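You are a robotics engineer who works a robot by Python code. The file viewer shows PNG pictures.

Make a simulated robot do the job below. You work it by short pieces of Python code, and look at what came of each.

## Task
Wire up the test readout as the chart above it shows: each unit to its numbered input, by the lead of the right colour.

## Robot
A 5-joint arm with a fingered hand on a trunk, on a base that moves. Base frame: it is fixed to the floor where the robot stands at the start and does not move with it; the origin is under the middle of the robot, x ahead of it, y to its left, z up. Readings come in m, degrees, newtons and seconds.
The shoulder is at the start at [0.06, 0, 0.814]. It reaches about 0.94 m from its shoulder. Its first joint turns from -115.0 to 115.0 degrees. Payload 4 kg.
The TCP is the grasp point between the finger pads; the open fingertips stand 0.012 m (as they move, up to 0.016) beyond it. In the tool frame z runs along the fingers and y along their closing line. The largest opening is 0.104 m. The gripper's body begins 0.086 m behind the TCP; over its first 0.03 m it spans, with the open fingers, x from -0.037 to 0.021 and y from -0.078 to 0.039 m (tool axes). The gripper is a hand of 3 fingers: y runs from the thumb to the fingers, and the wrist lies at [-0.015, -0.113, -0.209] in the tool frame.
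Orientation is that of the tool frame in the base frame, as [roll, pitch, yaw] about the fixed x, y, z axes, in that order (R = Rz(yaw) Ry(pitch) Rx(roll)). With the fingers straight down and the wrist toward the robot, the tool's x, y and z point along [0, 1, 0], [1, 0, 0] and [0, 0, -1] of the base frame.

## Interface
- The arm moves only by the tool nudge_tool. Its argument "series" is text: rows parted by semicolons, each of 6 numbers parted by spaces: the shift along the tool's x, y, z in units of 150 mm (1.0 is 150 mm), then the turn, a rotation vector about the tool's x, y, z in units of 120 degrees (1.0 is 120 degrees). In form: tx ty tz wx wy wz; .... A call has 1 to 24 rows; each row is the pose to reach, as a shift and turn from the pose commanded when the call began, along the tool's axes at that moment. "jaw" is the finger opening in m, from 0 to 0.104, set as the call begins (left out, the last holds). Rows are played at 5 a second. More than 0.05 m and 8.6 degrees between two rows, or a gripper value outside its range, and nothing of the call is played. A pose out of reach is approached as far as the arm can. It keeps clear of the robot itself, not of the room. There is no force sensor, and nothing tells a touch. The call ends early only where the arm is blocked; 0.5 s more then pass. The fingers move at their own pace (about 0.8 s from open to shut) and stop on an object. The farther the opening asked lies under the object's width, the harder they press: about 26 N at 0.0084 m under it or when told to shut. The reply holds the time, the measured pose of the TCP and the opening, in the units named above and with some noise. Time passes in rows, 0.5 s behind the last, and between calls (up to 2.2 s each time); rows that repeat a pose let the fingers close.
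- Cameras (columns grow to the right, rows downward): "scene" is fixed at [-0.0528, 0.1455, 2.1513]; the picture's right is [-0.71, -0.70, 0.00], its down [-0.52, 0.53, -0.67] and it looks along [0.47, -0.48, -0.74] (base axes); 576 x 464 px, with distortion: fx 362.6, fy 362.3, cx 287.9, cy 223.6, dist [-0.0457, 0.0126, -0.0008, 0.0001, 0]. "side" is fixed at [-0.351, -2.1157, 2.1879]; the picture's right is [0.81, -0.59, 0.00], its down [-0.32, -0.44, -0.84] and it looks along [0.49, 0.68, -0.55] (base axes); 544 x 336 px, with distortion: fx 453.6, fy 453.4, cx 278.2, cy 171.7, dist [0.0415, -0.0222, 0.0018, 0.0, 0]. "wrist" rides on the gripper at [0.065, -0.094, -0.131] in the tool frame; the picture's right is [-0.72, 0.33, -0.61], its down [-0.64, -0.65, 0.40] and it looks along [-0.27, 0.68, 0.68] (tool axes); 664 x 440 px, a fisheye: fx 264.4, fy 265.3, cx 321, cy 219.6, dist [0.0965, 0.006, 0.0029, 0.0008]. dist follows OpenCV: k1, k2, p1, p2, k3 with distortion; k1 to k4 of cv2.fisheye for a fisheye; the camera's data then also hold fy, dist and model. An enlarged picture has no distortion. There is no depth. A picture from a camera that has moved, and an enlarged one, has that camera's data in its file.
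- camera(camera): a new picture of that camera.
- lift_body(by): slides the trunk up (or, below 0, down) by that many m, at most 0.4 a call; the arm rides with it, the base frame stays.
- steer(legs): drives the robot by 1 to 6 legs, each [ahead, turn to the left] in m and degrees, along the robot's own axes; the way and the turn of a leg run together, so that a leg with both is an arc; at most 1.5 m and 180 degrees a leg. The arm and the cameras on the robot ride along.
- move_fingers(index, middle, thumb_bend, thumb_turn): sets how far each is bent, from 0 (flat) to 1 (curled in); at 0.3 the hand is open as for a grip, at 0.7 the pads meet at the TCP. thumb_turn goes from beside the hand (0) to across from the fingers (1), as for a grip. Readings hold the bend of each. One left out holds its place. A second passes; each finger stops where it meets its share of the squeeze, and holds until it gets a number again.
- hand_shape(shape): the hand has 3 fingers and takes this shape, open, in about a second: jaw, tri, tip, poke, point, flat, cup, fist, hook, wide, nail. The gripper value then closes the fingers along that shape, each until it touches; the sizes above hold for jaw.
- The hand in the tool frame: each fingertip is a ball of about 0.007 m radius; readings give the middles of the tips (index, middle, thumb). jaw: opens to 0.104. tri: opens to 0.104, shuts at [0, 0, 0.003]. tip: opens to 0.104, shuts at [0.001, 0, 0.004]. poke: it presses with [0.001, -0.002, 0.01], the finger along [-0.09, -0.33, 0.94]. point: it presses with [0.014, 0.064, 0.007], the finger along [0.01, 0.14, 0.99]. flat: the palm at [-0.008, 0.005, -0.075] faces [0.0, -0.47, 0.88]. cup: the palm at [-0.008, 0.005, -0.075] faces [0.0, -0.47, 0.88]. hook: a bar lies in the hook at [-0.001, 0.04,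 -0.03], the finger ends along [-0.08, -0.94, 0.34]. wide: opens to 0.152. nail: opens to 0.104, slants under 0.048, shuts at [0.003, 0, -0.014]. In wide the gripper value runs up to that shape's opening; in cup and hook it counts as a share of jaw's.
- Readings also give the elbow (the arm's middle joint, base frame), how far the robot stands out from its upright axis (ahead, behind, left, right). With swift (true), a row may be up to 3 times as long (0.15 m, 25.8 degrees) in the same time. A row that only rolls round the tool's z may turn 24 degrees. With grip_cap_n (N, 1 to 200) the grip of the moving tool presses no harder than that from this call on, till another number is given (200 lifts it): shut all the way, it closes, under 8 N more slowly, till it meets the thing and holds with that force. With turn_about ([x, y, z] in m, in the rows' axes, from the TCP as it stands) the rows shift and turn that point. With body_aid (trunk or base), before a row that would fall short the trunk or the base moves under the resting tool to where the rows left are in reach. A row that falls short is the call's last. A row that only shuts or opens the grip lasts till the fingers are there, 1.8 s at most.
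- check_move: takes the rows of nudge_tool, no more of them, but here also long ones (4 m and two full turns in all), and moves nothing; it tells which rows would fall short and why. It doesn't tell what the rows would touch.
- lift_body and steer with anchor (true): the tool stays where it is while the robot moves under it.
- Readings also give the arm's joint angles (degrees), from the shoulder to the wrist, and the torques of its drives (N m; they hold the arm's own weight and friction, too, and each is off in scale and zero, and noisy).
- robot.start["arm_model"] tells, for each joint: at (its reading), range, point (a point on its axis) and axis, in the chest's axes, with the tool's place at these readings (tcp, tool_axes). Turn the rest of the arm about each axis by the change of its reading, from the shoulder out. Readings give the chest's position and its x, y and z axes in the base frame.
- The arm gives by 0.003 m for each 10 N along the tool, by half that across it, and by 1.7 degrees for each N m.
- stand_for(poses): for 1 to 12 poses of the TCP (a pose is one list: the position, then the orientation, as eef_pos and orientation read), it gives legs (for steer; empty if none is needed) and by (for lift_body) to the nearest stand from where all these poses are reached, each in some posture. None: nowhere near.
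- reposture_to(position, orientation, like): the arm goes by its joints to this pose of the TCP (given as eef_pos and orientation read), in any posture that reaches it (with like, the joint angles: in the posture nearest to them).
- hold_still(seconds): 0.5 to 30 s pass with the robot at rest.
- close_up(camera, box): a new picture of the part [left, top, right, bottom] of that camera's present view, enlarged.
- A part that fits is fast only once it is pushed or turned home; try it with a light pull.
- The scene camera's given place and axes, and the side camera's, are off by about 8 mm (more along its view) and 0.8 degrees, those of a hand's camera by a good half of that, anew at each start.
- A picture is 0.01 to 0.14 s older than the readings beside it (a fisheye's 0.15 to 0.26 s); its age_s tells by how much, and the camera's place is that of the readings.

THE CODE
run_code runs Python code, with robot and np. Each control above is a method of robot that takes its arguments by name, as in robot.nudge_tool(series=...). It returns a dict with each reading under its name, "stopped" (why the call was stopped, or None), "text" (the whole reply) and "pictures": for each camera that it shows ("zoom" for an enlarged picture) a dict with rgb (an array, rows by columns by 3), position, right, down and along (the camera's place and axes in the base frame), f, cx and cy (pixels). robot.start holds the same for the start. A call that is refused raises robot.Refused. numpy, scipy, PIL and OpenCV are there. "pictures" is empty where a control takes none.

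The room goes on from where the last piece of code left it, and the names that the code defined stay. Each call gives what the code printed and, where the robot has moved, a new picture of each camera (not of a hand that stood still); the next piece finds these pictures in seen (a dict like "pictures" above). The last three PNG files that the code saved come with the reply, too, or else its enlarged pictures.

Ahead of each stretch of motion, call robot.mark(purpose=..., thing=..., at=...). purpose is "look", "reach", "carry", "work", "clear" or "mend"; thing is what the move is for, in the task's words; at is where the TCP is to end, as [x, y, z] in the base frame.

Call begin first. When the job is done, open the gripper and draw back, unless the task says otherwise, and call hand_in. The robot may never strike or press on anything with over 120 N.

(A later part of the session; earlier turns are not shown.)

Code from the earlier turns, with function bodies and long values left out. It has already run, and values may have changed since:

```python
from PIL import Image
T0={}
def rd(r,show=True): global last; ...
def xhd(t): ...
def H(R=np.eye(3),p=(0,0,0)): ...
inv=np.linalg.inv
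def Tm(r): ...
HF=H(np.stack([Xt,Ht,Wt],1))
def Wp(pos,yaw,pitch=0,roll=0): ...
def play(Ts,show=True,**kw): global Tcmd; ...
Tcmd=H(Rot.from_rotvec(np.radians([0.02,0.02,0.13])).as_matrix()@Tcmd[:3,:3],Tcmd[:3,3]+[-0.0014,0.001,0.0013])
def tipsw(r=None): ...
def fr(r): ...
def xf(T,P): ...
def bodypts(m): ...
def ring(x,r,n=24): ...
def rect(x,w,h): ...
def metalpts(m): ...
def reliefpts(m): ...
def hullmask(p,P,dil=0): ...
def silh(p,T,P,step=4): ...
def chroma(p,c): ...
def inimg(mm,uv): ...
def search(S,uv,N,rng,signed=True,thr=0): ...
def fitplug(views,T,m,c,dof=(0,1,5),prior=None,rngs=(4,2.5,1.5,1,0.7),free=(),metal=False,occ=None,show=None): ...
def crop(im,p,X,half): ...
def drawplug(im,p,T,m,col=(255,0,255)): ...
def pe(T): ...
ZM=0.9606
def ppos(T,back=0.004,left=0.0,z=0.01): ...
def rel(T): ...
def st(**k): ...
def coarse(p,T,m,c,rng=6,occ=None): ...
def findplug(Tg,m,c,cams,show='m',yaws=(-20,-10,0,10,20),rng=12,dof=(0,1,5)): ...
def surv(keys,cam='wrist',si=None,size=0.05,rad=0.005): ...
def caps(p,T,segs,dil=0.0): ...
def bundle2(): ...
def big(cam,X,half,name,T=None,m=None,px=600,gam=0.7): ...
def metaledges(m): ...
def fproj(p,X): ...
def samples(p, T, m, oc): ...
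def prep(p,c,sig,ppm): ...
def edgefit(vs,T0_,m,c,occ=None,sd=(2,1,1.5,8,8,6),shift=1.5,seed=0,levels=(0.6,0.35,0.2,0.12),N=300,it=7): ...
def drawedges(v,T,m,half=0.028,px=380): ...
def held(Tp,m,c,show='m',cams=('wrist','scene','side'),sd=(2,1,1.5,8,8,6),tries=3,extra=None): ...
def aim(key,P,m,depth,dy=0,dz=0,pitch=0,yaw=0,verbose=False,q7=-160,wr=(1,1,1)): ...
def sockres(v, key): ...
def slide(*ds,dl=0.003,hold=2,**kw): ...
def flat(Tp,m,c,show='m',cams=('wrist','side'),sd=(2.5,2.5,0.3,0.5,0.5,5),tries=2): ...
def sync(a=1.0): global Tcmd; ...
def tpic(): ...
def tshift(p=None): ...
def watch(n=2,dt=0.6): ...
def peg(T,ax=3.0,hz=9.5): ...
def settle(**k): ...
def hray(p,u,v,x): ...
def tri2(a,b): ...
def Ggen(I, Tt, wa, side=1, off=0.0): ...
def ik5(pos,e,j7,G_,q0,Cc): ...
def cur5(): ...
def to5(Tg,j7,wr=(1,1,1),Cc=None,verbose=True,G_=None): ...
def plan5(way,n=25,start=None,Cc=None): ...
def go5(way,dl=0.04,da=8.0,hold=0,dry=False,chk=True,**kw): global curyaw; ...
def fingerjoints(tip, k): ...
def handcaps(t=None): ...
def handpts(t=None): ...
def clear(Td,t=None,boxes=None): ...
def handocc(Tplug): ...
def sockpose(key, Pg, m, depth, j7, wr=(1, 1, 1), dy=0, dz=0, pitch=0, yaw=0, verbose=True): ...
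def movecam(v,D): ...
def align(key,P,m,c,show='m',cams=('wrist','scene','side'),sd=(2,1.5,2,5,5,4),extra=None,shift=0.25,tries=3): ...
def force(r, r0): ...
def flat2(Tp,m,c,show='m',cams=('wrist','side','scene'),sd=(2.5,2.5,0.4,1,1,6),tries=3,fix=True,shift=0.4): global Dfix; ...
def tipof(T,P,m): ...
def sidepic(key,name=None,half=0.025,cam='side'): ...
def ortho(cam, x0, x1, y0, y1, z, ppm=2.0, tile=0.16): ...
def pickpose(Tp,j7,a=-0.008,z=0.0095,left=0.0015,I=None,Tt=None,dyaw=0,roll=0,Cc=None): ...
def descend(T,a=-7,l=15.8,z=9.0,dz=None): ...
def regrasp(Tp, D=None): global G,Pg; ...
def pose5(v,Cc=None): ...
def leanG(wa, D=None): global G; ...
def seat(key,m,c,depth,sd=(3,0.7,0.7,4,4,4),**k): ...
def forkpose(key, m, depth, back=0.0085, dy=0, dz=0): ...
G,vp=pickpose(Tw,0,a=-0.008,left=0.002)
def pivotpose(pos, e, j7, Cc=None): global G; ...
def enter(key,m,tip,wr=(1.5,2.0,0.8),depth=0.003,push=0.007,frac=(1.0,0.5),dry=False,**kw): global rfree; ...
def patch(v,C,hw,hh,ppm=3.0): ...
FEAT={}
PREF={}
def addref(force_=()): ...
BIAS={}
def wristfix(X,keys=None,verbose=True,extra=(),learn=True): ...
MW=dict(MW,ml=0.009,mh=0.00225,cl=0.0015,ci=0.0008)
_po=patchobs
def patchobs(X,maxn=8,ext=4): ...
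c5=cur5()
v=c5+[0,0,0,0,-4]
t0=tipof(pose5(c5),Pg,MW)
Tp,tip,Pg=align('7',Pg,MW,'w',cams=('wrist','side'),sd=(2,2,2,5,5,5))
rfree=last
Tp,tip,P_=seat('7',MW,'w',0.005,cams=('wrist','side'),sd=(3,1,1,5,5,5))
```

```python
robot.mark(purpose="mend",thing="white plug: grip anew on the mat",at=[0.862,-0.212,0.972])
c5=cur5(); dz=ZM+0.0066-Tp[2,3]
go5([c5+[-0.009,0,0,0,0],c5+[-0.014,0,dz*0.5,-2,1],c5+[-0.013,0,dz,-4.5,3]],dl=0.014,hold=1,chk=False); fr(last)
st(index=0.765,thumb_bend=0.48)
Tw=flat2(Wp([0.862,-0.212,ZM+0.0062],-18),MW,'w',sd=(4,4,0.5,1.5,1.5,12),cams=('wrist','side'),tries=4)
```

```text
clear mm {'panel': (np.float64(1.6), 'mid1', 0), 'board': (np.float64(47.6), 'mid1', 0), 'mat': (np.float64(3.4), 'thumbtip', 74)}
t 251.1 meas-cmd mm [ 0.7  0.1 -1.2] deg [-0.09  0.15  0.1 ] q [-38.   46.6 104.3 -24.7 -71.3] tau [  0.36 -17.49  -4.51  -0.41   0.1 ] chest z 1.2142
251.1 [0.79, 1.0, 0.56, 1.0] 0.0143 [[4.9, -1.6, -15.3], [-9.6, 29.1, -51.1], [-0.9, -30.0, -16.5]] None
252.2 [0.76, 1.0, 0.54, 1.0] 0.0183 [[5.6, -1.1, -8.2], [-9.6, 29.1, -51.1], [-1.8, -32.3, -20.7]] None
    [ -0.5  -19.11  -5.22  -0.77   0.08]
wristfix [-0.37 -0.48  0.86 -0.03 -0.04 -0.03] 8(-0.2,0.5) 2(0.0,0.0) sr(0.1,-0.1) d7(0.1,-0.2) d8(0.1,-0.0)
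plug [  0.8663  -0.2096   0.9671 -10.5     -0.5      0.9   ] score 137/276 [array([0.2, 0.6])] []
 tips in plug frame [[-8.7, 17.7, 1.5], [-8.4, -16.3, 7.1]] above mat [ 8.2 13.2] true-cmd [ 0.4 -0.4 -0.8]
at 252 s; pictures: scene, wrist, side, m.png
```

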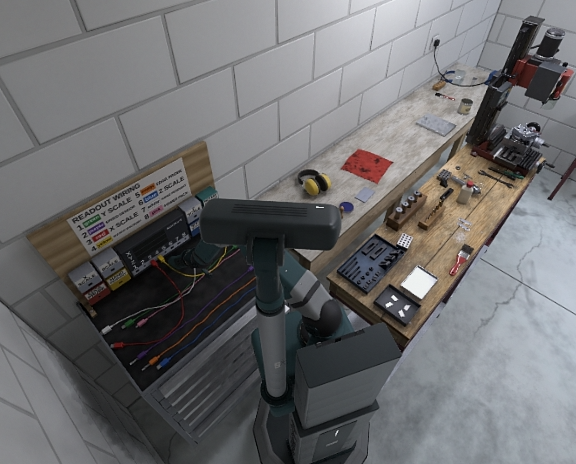

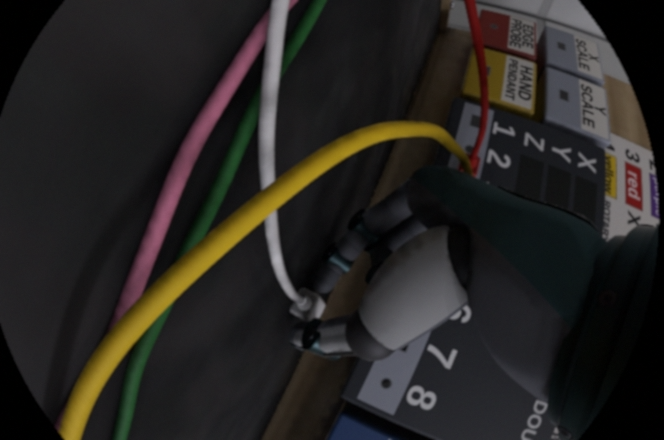

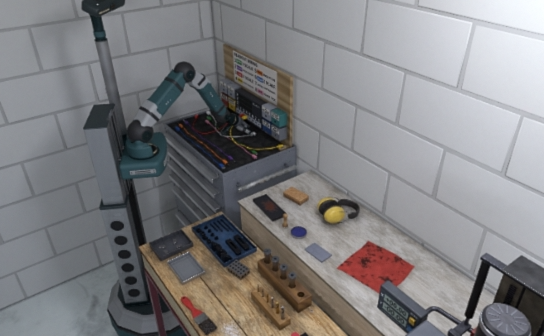

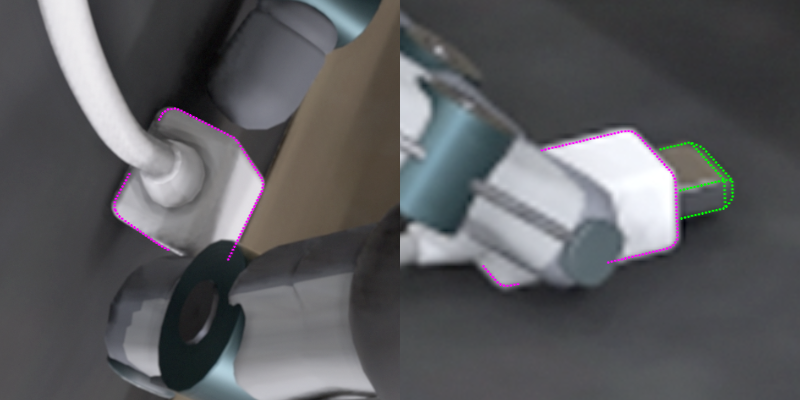

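```python
robot.mark(purpose="reach",thing="white lead's plug",at=[0.855,-0.208,0.969])
c5=cur5(); t_=np.array(last['fingertips']); w0=xf(Dfix@Tm(last),t_)-xf(pose5(c5),t_)
v=c5+[0,0,0,0,6]
for i in range(2):
    W=xf(pose5(v),t_)+w0; r_=xf(inv(Tw),W); v[:3]+=Tw[:3,:3]@np.array([-0.0115-(r_[0,0]*0.6+r_[2,0]*0.4),0.0155-r_[0,1],0])+[0,0,ZM+0.0085-W[0,2]]
print(np.round(xf(inv(Tw),xf(pose5(v),t_)+w0)*1000,1),v-c5)
go5([v],dl=0.003,da=3,chk=False,grip_cap_n=200)
st(thumb_bend=0.585)
Tw2=flat2(Tw@H(p=[0.003,0.003,0]),MW,'w',sd=(3,3,1,4,4,8),cams=('wrist','side'))
```

```text
[[-10.7  15.5   1.8]
 [-35.5  29.5  48.4]
 [-12.7 -18.8   4.7]] [-0.0032 -0.002  -0.0007  0.      6.    ]
clear mm {'panel': (np.float64(17.2), 'mid1', 24), 'board': (np.float64(60.5), 'mid1', 24), 'mat': (np.float64(2.0), 'idxtip', 0)}
t 253.4 meas-cmd mm [ 1.1  0.8 -1.8] deg [0.15 0.14 0.07] q [-37.7  46.2 104.7 -24.7 -65.1] tau [ -0.29 -18.91  -5.65  -0.75   0.11] chest z 1.2141
254.7 [0.75, 1.0, 0.68, 1.0] 0.0079 [[6.0, 0.3, -4.2], [-9.6, 29.1, -51.1], [-0.7, -21.7, -9.4]] None
    [ -0.38 -17.21  -4.78  -0.43   0.13]
wristfix [-0.83 -0.6   0.77  0.2  -0.04  0.04] 8(-0.1,0.5) 2(-0.1,0.0) 1(0.1,-0.0) sr(0.0,-0.1) d7(-0.0,-0.4) d8(0.1,-0.1)
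plug [  0.8717  -0.2042   0.9674 -11.9      0.4      1.7   ] score 108/216 [array([0.1, 0.8])] []
 tips in plug frame [[-12.9, 11.3, 0.7], [-10.1, -12.1, 1.8]] above mat [7.9 8.3] true-cmd [ 0.1 -0.5  0.7]
at 255 s; pictures: scene, wrist, side, m.png
```

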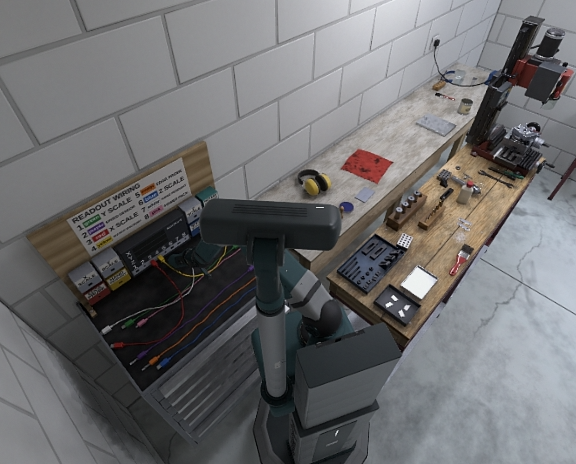

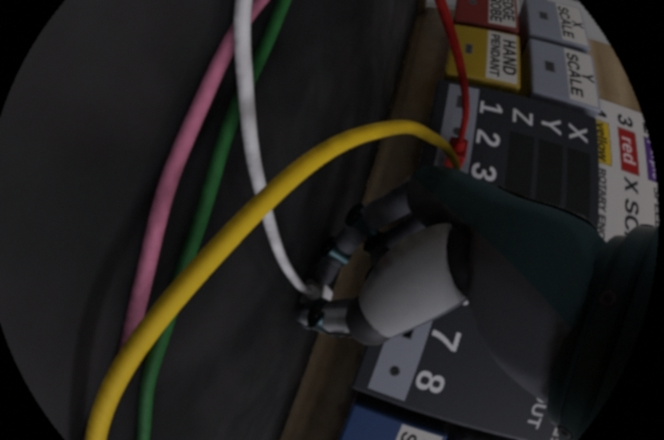

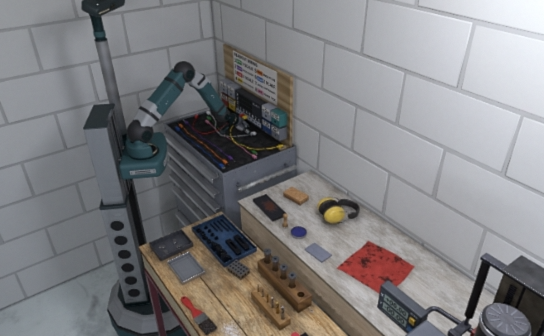

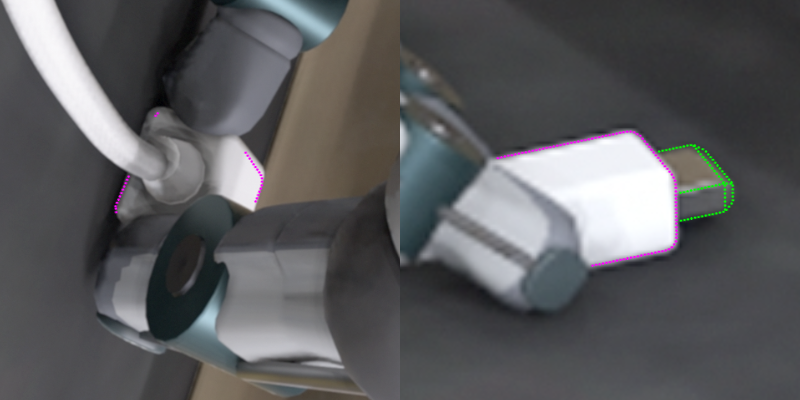

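```python
regrasp(Tw2,Dfix)
robot.mark(purpose="carry",thing="white lead's plug to input 7",at=[0.858,-0.2,1.031])
v,T=sockpose('7',Pg,MW,-0.0035,-65,wr=(1.6,2,0.8),dz=-0.0005); c5=cur5()
go5([c5+[-0.009,0,0.018,0,0],v],hold=2,dl=0.02,chk=False); fr(last)
Tp,tip,Pg=align('7',Pg,MW,'w',cams=('wrist','side'),sd=(2,2,2,5,8,5)); print(np.round(xf(inv(Pg)@inv(G),np.array(last['fingertips']))*1000,1))
```

```text
w in plug frame [ 0.754  0.286 -0.591] pinch a,u [-11.5   1.3]
q [-37.9  37.2 107.7 -18.5 -69.1] res r,p,y [-1.7 -0.3 -9.4] mm [-0.  0. -0.]
clear mm {'panel': (np.float64(17.2), 'mid1', 0), 'board': (np.float64(60.5), 'mid1', 0), 'mat': (np.float64(-0.4), 'thumbtip', 0)}
t 256.1 meas-cmd mm [ 0.3  1.1 -1.3] deg [0.   0.14 0.13] q [-38.1  37.5 107.4 -18.3 -69.1] tau [ -0.37 -17.86  -5.92  -0.84   0.13] chest z 1.2141
256.1 [0.75, 1.0, 0.68, 1.0] 0.0077 [[6.0, 0.3, -4.2], [-9.6, 29.1, -51.1], [-0.7, -21.7, -9.4]] None
wristfix [-1.53 -0.32 -0.38  0.11  0.03 -0.18] 8(-0.1,0.4) SPEED(0.1,0.3) 2(-0.0,-0.0) 1(0.1,0.0) d8(-0.1,-0.2) sr(0.0,-0.4) SPEED1(-0.0,-0.1)
tip-socket mm [-3.3 -1.1 -0.6] ypr [-9.8 -2.5 -0.8] score 81/204 in G [ 0.0133 -0.0015 -0.0006 -0.4    -2.3     0.9   ] others [(81, [-3.3, -1.1, -0.6], [-9.8, -2.5, -0.7]), (81, [-3.3, -1.1, -0.6], [-9.8, -2.5, -0.7])]
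[[-14.8  12.6   0.4]
 [-41.4  24.2  49.8]
 [-11.7 -10.7   1.7]]
at 256 s; pictures: scene, wrist, side, m.png
```

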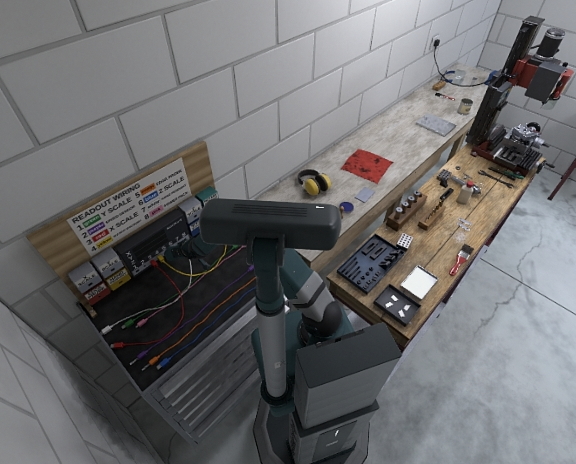

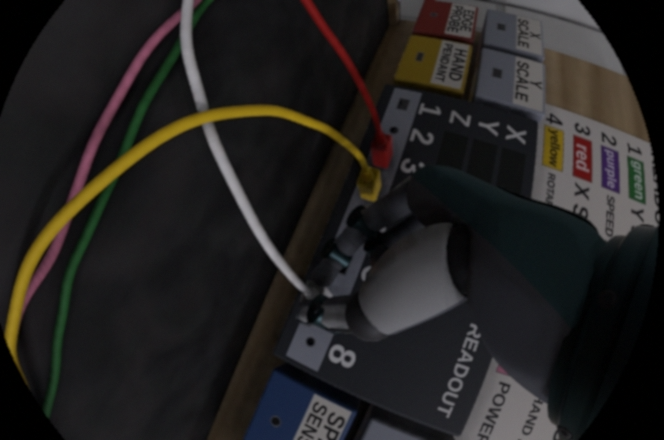

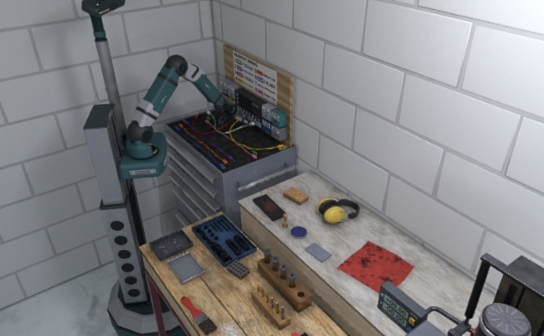

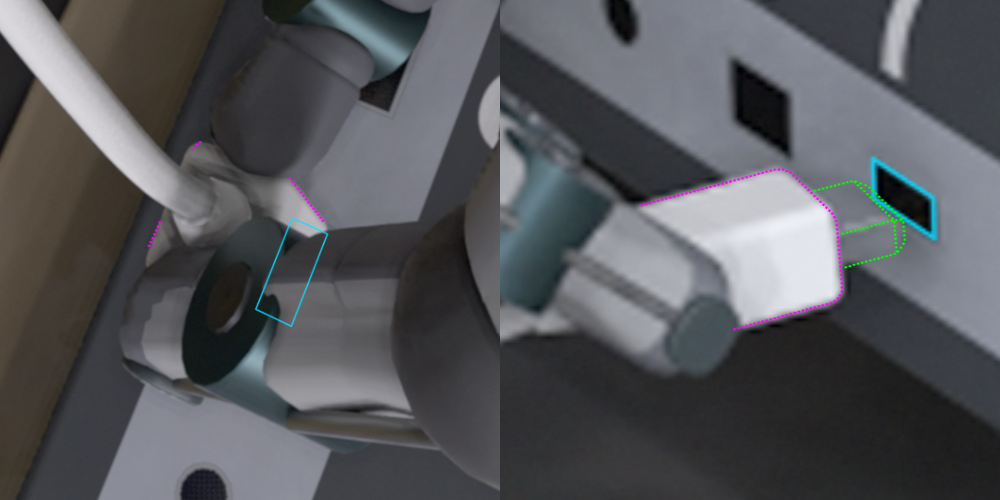

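```python
robot.mark(purpose="work",thing="white plug into input 7",at=[0.868,-0.206,1.031])
rfree=last
slide([0.003,0.0012,0.0006],[0.004,0.0008,0],dl=0.002,hold=0); fr(last); print('F',force(last,rfree))
Tp,tip,P_=align('7',Pg,MW,'w',cams=('wrist','side'),sd=(2,1.5,1.5,5,5,5)); print(np.round(xf(inv(P_)@inv(G),np.array(last['fingertips']))*1000,1))
```

```text
t 257.3 meas-cmd mm [-0.3  0.1 -1.1] deg [0.1 0.2 0. ] q [-38.1  38.1 106.  -17.4 -69. ] tau [  0.23 -18.64  -6.61  -1.21   0.04] chest z 1.2141
257.3 [0.75, 1.0, 0.68, 1.0] 0.0076 [[6.0, 0.3, -4.2], [-9.6, 29.1, -51.1], [1.2, -20.9, -9.8]] None
F [-1.3  0.8 -1. ]
wristfix [-2.14 -1.24 -1.34  0.03  0.06 -0.18] 8(-0.1,0.4) SPEED(0.1,0.3) 2(-0.1,-0.0) 1(0.2,0.0) d8(-0.1,-0.1) sr(0.0,-0.4) SPEED1(-0.0,-0.1)
tip-socket mm [ 1.9  0.  -0.2] ypr [-9.4 -3.  -1.1] score 78/197 in G [ 0.0126 -0.0007 -0.0001  0.1    -2.8     0.5   ] others [(78, [1.9, 0.0, -0.2], [-9.3, -3.0, -1.1]), (78, [1.9, 0.1, -0.2], [-9.3, -2.9, -1.1])]
[[-14.   12.    0.2]
 [-40.   23.5  49.8]
 [-12.9 -10.4   0.5]]
at 257 s; pictures: scene, wrist, side, m.png
```

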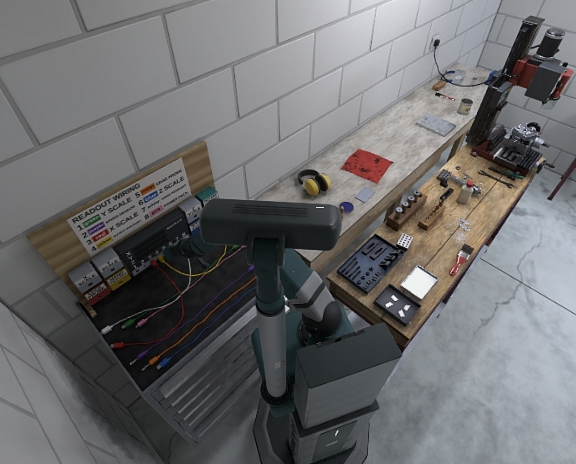

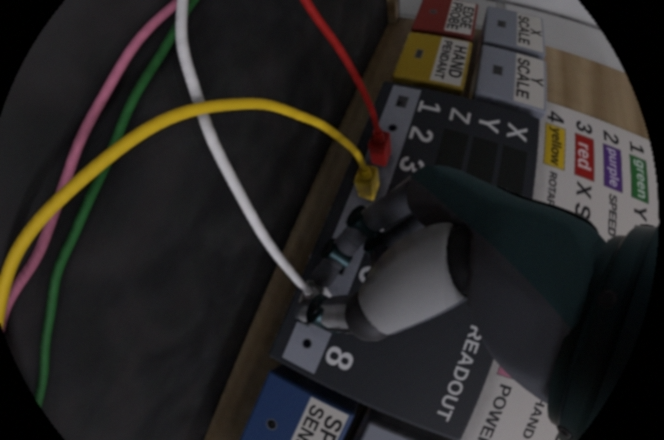

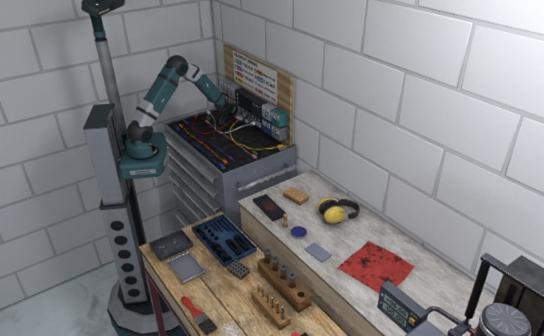

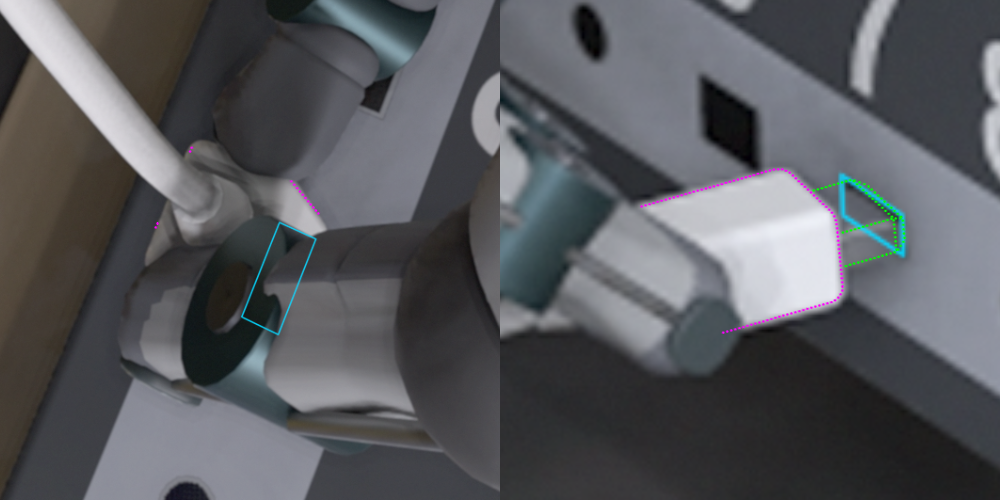

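```python
slide([0.002,0,0],[0.003,-0.0052,0.0012],[0.003,-0.0005,0],dl=0.002,hold=0); fr(last); print('F',force(last,rfree))
Tp,tip,P_=seat('7',MW,'w',0.005,cams=('wrist','side'),sd=(3,1,1,5,5,5))
```

```text
t 259.3 meas-cmd mm [ 1.7  0.8 -0.6] deg [-0.12  0.19 -0.32] q [-37.6  38.8 104.2 -16.4 -69.3] tau [  0.23 -18.21  -6.66  -1.11  -0.01] chest z 1.2149
259.3 [0.77, 1.0, 0.58, 1.0] 0.0081 [[4.3, -2.5, -11.1], [-9.6, 29.1, -51.1], [-1.4, -24.4, -16.4]] None
F [-1.6  0.9 -0.3]
wristfix [-1.39  0.14 -0.01 -0.   -0.11 -0.09] SPEED(-0.0,-0.1) 2(-0.3,-0.0) 1(0.2,0.0) d8(0.0,-0.0) sr(0.1,-0.2) SPEED1(-0.0,0.3)
tip-socket mm [ 2.3  0.1 -0.3] ypr [-5.7 -6.2 -9.8] score 62/243 in G [ 0.0019 -0.0001 -0.0045  3.8    -6.     -7.9   ] others [(61, [2.3, 0.1, -0.3], [-5.7, -6.3, -9.7]), (57, [1.0, -1.6, 0.8], [-3.9, -6.0, -8.1])]
 tips in plug frame [[-5.8, 5.6, 10.0], [-24.5, 16.6, 58.1], [-5.2, -17.5, 7.1]] (np.float64(4.8), 'mid1', 0)
at 260 s; pictures: scene, wrist, side, m.png
```

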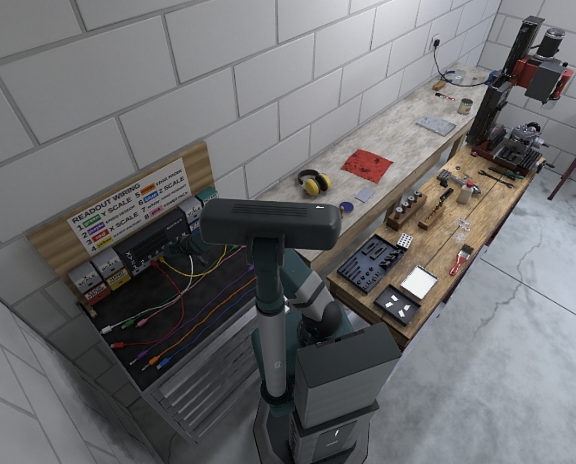

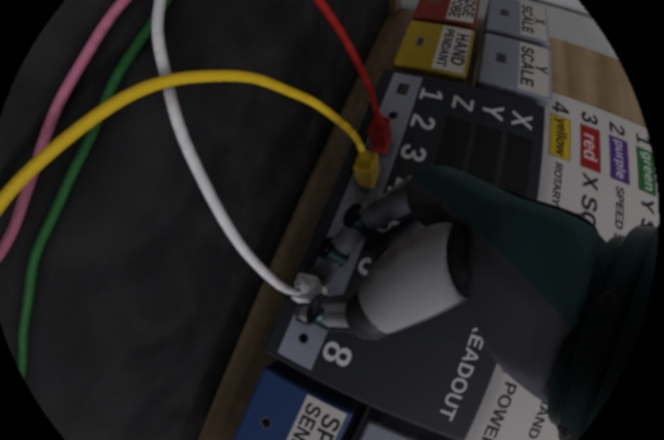

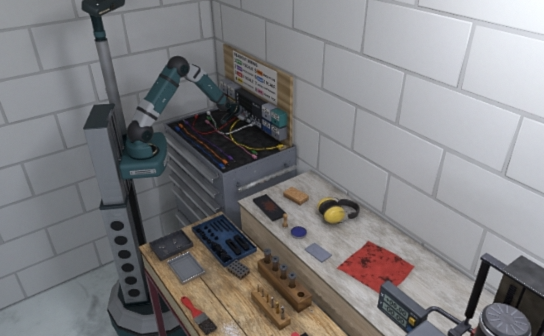

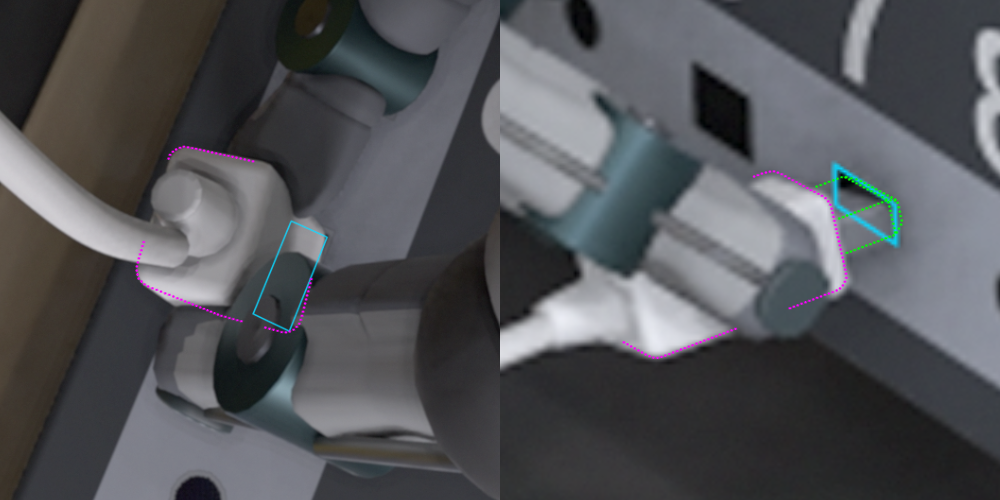

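```python
q1=big('side',T0['7']+[-0.015,-0.003,0],0.03,'h1',px=800,gam=0.8); q2=big('wrist',T0['7']+[-0.02,-0.003,0],0.035,'h2',px=800,gam=0.6)
fr(last); print(last['text'][:600])
```

```text
259.3 [0.77, 1.0, 0.58, 1.0] 0.0081 [[4.3, -2.5, -11.1], [-9.6, 29.1, -51.1], [-1.4, -24.4, -16.4]] None
time_s: 259.3
eef_pos: [0.8791, -0.1929, 1.033]
orientation: [-168.5, 48.6, 157.3]
finger_gap: 0.0081
shape: fingers
bend: [0.77, 1.0, 0.58, 1.0]
fingertips: [[0.0043, -0.0087, -0.0074], [-0.0096, -0.0075, -0.0583], [-0.0014, -0.0294, 0.0016]]
joint angles: [-37.6, 38.8, 0.0, 104.2, 0.0, -16.4, -69.3]
joint torques: [0.23, -18.21, -0.42, -6.66, -0.04, -1.11, -0.01]
elbow: [0.4618, -0.2364, 1.4537]
joints allow a turn about the tool's z of: [0.0, 0.0]
trunk travel left (down, up): [-0.727, 0.263]
robot x, y, heading: [0.1693, -0.2509, -28.1]
stands out: [0.613, 0.286, 0.434, 0.326]
chest positi
at 260 s; pictures: h1.png, h2.png
```

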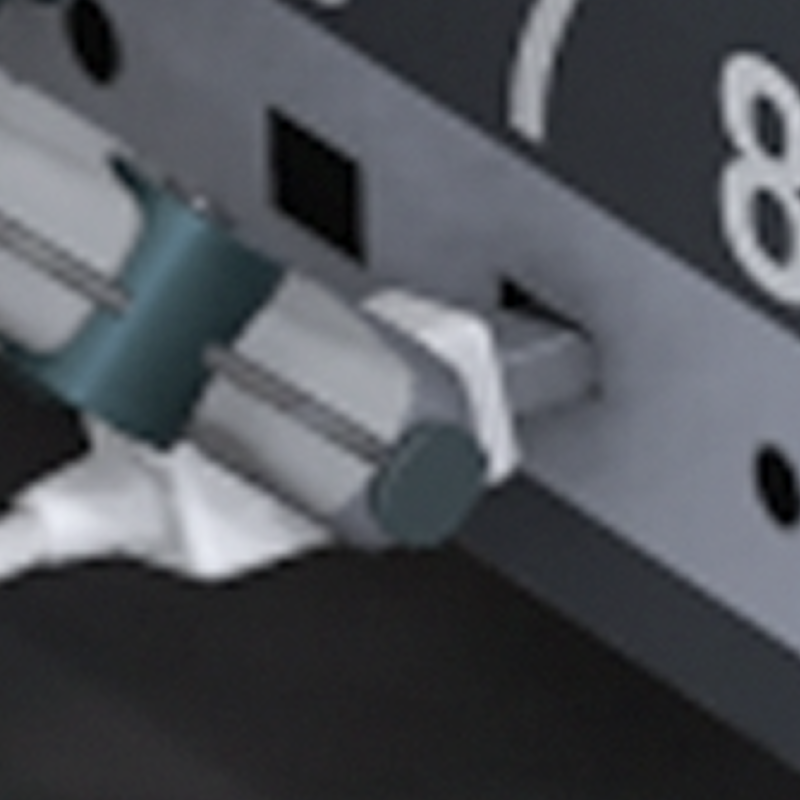

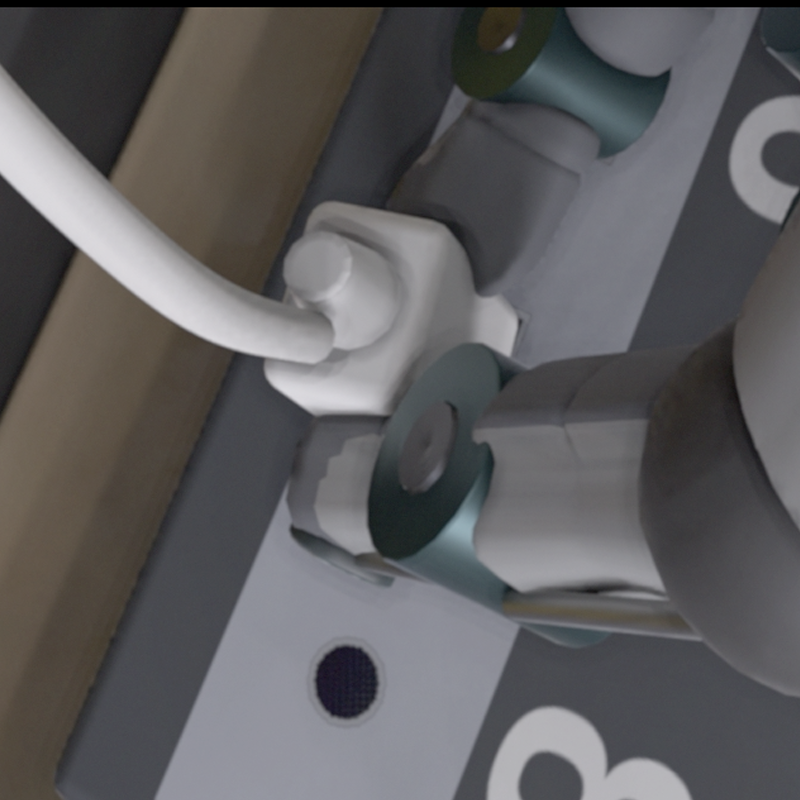

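```python
play([Tcmd],grip_cap_n=10); fr(last); print('F',force(last,rfree))
q1=big('side',T0['7']+[-0.015,-0.003,0],0.03,'h1',px=700,gam=0.8); q2=big('wrist',T0['7']+[-0.02,-0.003,0],0.035,'h2',px=700,gam=0.6)
```

```text
t 260.9 meas-cmd mm [ 0.6 -0.3 -1.5] deg [-0.24  0.24 -0.27] q [-37.6  38.9 104.1 -16.3 -69.3] tau [ -0.52 -18.35  -6.04  -0.8    0.07] chest z 1.2149
260.9 [0.76, 1.0, 0.55, 1.0] 0.0095 [[4.8, -1.6, -9.0], [-9.6, 29.1, -51.1], [1.4, -24.3, -14.2]] None
F [ 1.2  0.1 -1.2]
at 261 s; pictures: scene, wrist, side, h1.png, h2.png
```

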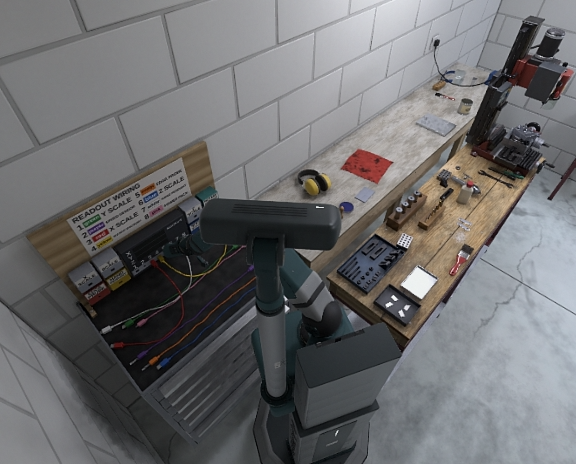

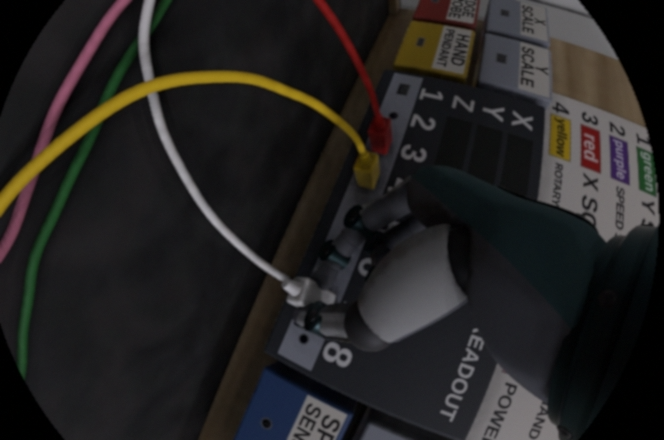

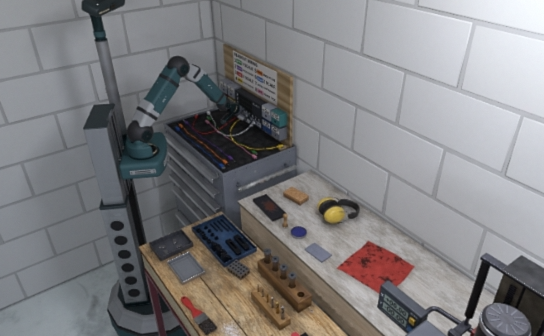

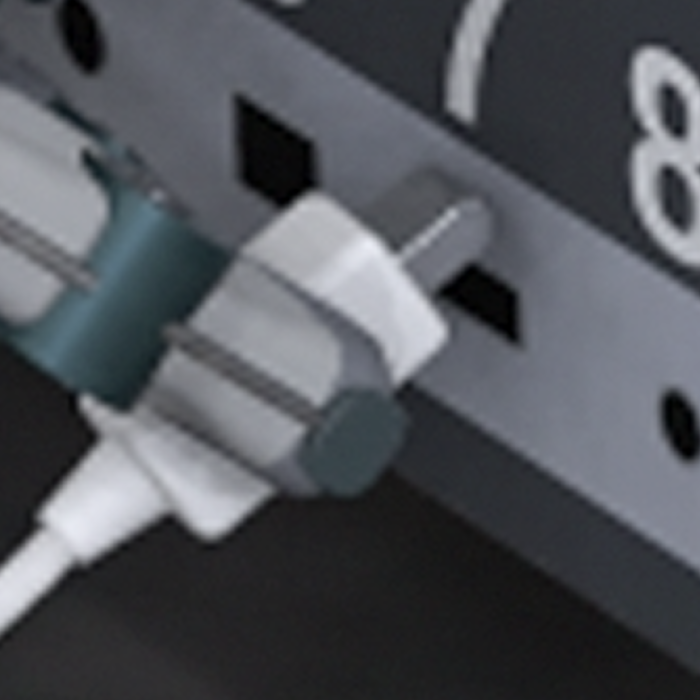

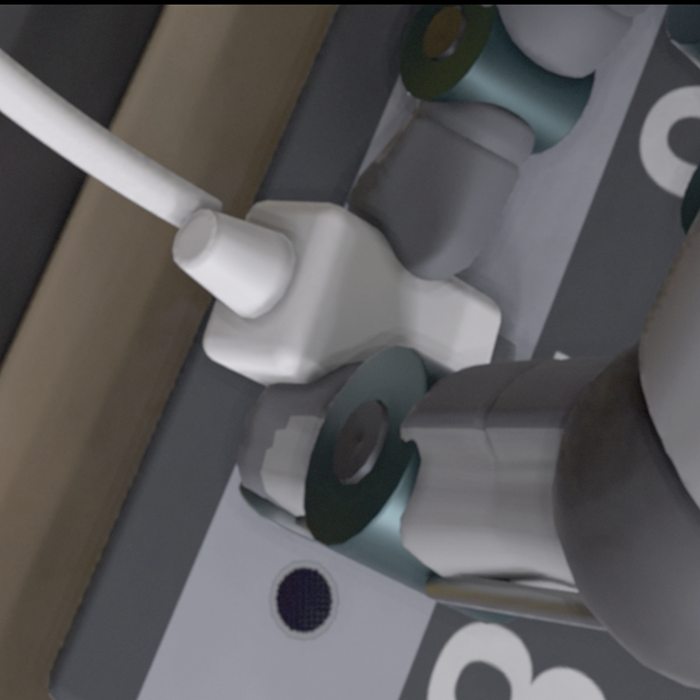

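```python
robot.mark(purpose="mend",thing="white plug: set down and inspect",at=[0.85,-0.21,0.97])
c5=cur5(); zt=xf(Tcmd,np.array(last['fingertips']))[[0,2],2].min(); dz=ZM+0.0095-zt
go5([c5+[-0.010,0,-0.002,0,0],c5+[-0.018,0,dz*0.55,0,1],c5+[-0.018,0,dz,0,2]],dl=0.018,hold=1,chk=False); fr(last)
st(index=0.76,thumb_bend=0.42)
p=(Tcmd@G)[:3,3]
Tw=flat2(Wp([p[0]+0.004,p[1],ZM+0.0062],-15),MW,'w',sd=(4,4,0.5,1.5,1.5,12),cams=('wrist','side'),tries=4)
big('side',xf(Tw,[0.016,0,0])[0],0.014,'h1',px=700,gam=0.7); big('wrist',xf(Tw,[0.01,0,0])[0],0.025,'h2',px=700,gam=0.6)
```

```text
clear mm {'panel': (np.float64(6.6), 'mid1', 0), 'board': (np.float64(52.6), 'mid1', 0), 'mat': (np.float64(1.2), 'thumbtip', 74)}
t 263.4 meas-cmd mm [0.4 0.7 0.5] deg [-0.08 -0.13  0.15] q [-37.7  45.2 106.7 -25.6 -67.5] tau [ -1.04 -16.83  -3.8   -0.24   0.17] chest z 1.215
263.4 [0.76, 1.0, 0.58, 1.0] 0.008 [[6.6, -2.3, -8.0], [-9.6, 29.1, -51.1], [-0.2, -23.7, -12.5]] None
264.3 [0.76, 1.0, 0.46, 1.0] 0.0258 [[6.6, -1.4, -8.2], [-9.6, 29.1, -51.1], [-2.5, -38.3, -24.8]] None
    [ -0.4  -18.54  -5.36  -0.86   0.1 ]
wristfix [-0.01 -0.73 -1.07  0.15  0.04  0.04] 8(-0.1,0.6) 2(-0.1,-0.0) 1(0.1,0.0) sr(-0.0,-0.2) d8(0.1,-0.1)
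plug [ 0.8502 -0.2094  0.9669 -8.2    -1.5    -0.1   ] score 134/258 [array([0.1, 0.7])] [(132, [0.8503, -0.2094, 0.9671, -7.9, -0.9, 0.5])]
 tips in plug frame [[-2.9, 14.2, 0.9], [-7.0, -26.8, 6.2]] above mat [ 7.2 12.4] true-cmd [ 0.3 -0.5 -1.7]
at 264 s; pictures: scene, wrist, side, m.png, h1.png, h2.png
```

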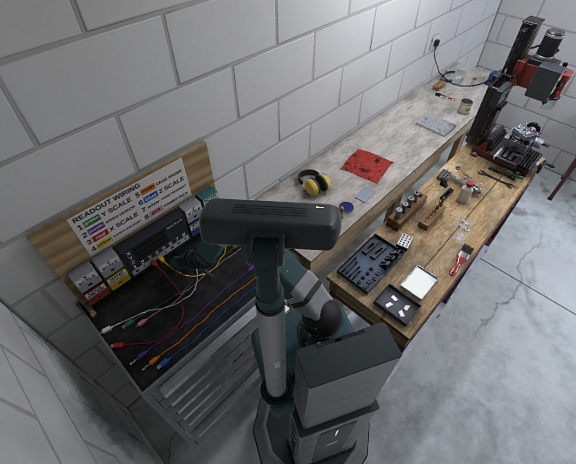

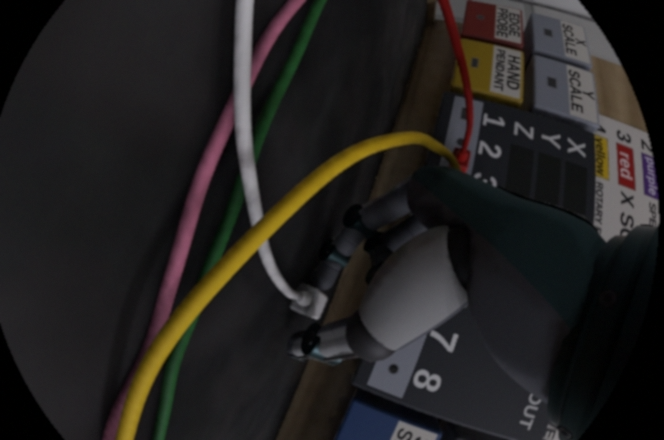

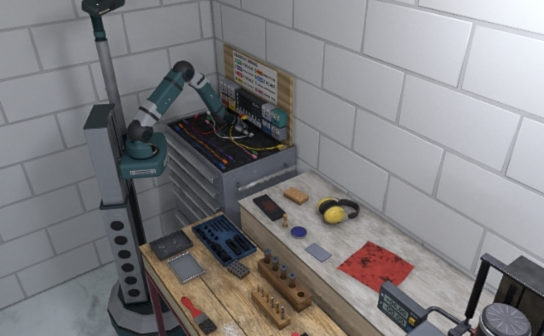

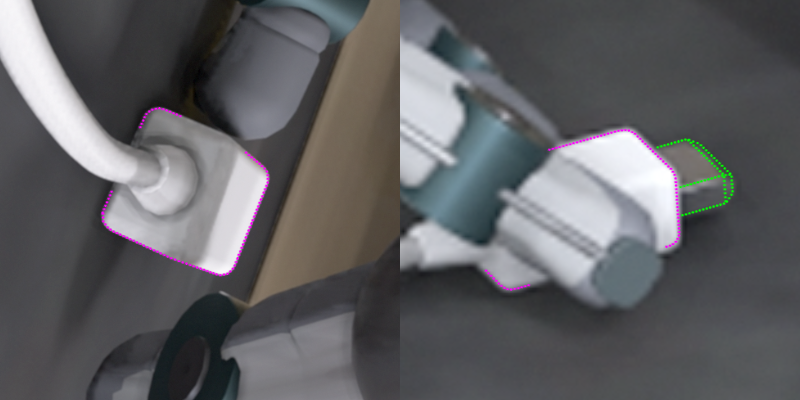

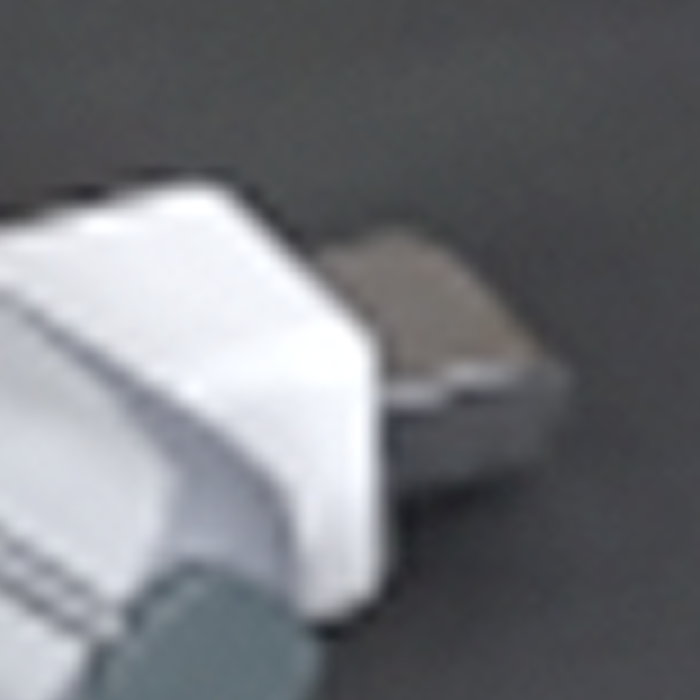

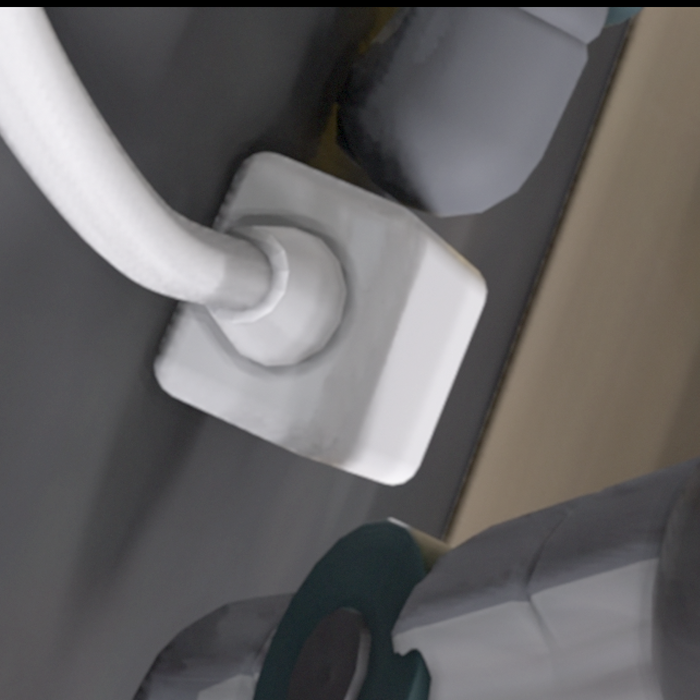

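```python
IF=np.array([0.005,-0.0005,-0.005]); TF=np.array([-0.001,-0.0168,-0.008])
def Gfork(wa):
    g=Ggen(IF,TF,wa); g[:3,3]=(HF@np.r_[(IF+TF)/2,1])[:3]; return g
G=Gfork(0.78); print(np.round(inv(HF)@G,3))
neck=xf(Tw,[-0.0212,-0.002,0])[0]; neck[2]=ZM+0.0072
v=to5(Wp(neck,-1),-55,wr=(3,1,3)); tt=[IF,xhd(last['fingertips'])[1],TF]; T=pose5(v); print(v,pe(T@G),clear([T],tt))
for tip_ in (tt,xhd(last['fingertips'])):
    W=xf(T@HF,np.array(tip_)); r_=xf(inv(Tw),W); r_[:,2]=W[:,2]-ZM; print(np.round(r_*1000,1).tolist())
P_,R_,N_=handpts(tt); W=xf(T@HF,P_); print({n:round(min((W[i,2]-R_[i]-ZM)*1000 for i in range(len(N_)) if N_[i]==n),1) for n in dict.fromkeys(N_)})
print(cur5())
```

```text
[[-0.62   0.34  -0.707  0.002]
 [ 0.085  0.925  0.371 -0.009]
 [ 0.78   0.17  -0.602 -0.007]
 [ 0.     0.     0.     1.   ]]
q [-37.3  43.2 112.  -29.4 -63.6] res r,p,y [-0.8 -1.3 -1. ] mm [-0.  0. -0.]
[  0.8289  -0.2083   0.9678  35.8777 -63.613 ] [ 0.8289 -0.2083  0.9678 -2.     -1.3    -0.8   ] {'panel': (np.float64(47.0), 'mid1', 0), 'board': (np.float64(91.8), 'mid1', 0), 'mat': (np.float64(-0.7), 'thumbtip', 0)}
[[-22.1, 6.8, 7.1], [-47.9, 19.1, 55.3], [-20.2, -10.8, 7.3]]
[[-25.5, 5.6, 7.5], [-47.9, 19.1, 55.3], [-31.6, -35.3, 10.5]]
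{'thumbtip': np.float64(-0.7), 'thumb2': np.float64(11.6), 'thumb1': np.float64(28.9), 'thumb0': np.float64(32.9), 'idxtip': np.float64(0.1), 'idx2': np.float64(3.5), 'idx1': np.float64(15.0), 'midtip': np.float64(36.0), 'mid2': np.float64(27.8), 'mid1': np.float64(26.8), 'palm': np.float64(42.8), 'cam': np.float64(38.5), 'wrist': np.float64(82.4)}
[  0.8527  -0.2024   0.9696  36.4402 -67.3678]
at 264 s; pictures: none, as the robot has not moved
```

```python
robot.mark(purpose="reach",thing="white plug's neck",at=[0.829,-0.208,0.968])
c5=cur5(); vN=v+[0,0,0.0012,0,0]
go5([c5+[-0.018,0.001,0.001,0,0],vN],dl=0.008,chk=False,grip_cap_n=12)
st(index=0.752,thumb_bend=0.68)
Tw2=flat2(Tw@Wp([0.002,0,0],5),MW,'w',sd=(3,3,1,5,5,8),cams=('wrist','side'))
```

```text
clear mm {'panel': (np.float64(25.8), 'mid1', 0), 'board': (np.float64(69.7), 'mid1', 0), 'mat': (np.float64(1.7), 'idxtip', 49)}
t 265.9 meas-cmd mm [-0.5  0.3 -1. ] deg [-0.01 -0.06 -0.04] q [-37.3  43.1 112.  -29.3 -63.6] tau [ -0.66 -17.49  -5.02  -0.73   0.06] chest z 1.2149
267.2 [0.75, 1.0, 0.67, 1.0] 0.0009 [[4.7, -0.6, -4.8], [-9.6, 29.1, -51.1], [0.7, -15.5, -6.3]] None
    [ -0.75 -16.41  -4.13  -0.39   0.15]
wristfix [-1.15  1.06 -0.38  0.49  0.05 -0.26] 8(0.6,0.1) SPEED(1.8,1.0) 2(0.2,0.0) sr(-0.7,-0.4) d8(-0.7,-0.6) SPEED1(-0.3,0.0)
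plug [ 0.8605 -0.2117  0.9682 -9.5    -2.3     3.7   ] score 115/240 [array([ 0.1, -0.2])] []
 tips in plug frame [[-33.9, 8.1, 1.8], [-32.0, -7.2, 0.9]] above mat [8.5 6.8] true-cmd [-1.3  1.5  0.1]
at 268 s; pictures: scene, wrist, side, m.png
```

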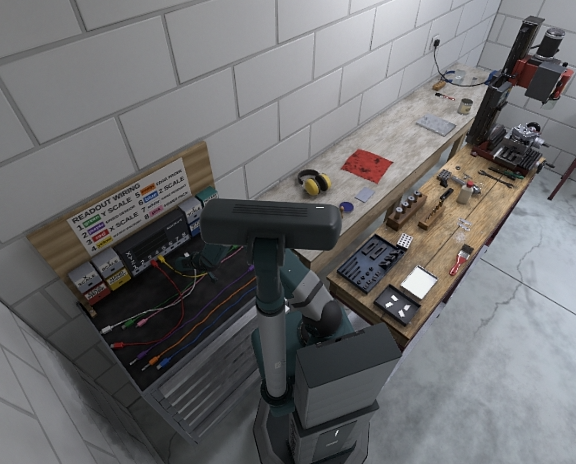

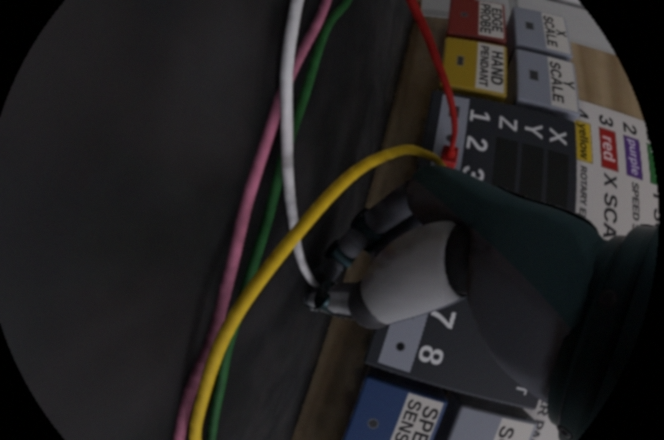

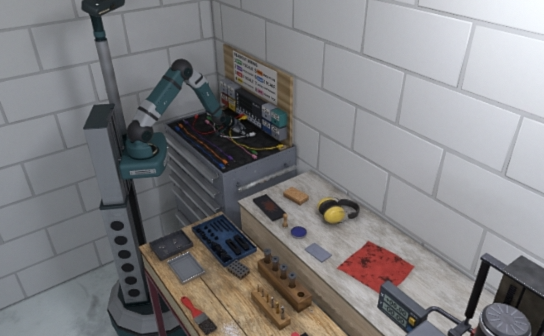

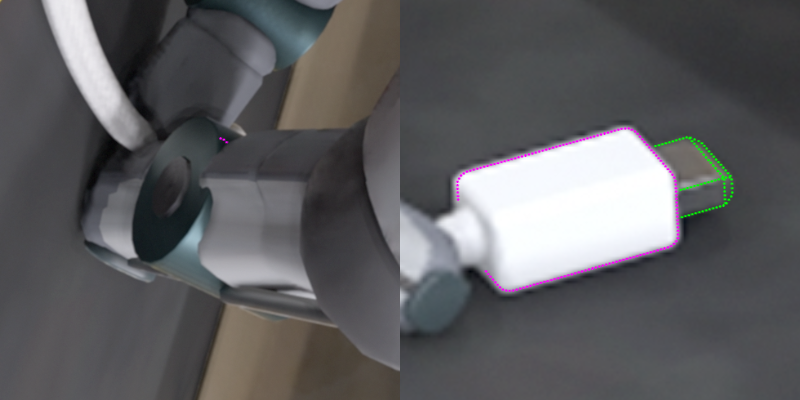

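```python
robot.mark(purpose="clear",thing="white plug, left on the mat for now",at=[0.79,-0.27,1.05])
st(index=0.765,thumb_bend=0.49)
c5=cur5(); go5([c5+[0,-0.002,0.025,3,0],[0.80,-0.27,1.04,58,-35]],hold=1,chk=False); fr(last)
addref()
Image.fromarray(ortho('side',0.50,0.95,-0.49,0.23,ZM+0.004,1.6)).save('h3.png')
big('wrist',np.array([0.77,-0.38,0.967]),0.07,'h2',px=800)
```

```text
269.0 [0.76, 1.0, 0.43, 1.0] 0.0262 [[4.9, -1.7, -7.8], [-9.6, 29.1, -51.1], [-2.7, -38.5, -25.2]] None
    [ -0.42 -17.48  -4.95  -0.89   0.1 ]
clear mm {'panel': (np.float64(41.7), 'mid1', 49), 'board': (np.float64(87.7), 'mid1', 49), 'mat': (np.float64(2.5), 'idxtip', 0)}
t 270.8 meas-cmd mm [ 1.   1.5 -0.4] deg [0.03 0.13 0.08] q [-29.7  32.6 101.9  13.6 -34.7] tau [ -0.09 -17.22  -6.81  -0.46   0.03] chest z 1.2126
270.8 [0.76, 1.0, 0.58, 1.0] 0.0166 [[4.9, -1.7, -7.8], [-9.6, 29.1, -51.1], [-2.1, -30.7, -19.5]] None
['d6', 'd7', 'd8', 'sr', 'X0', 'X1', 'Y0', 'Y1', 'Z0', 'Z1', 'ROT0', 'ROT1', 'SPEED0', 'SPEED1', 'POWER0', 'POWER1', 'xx']
at 271 s; pictures: scene, wrist, side, h1.png, h3.png, h2.png
```

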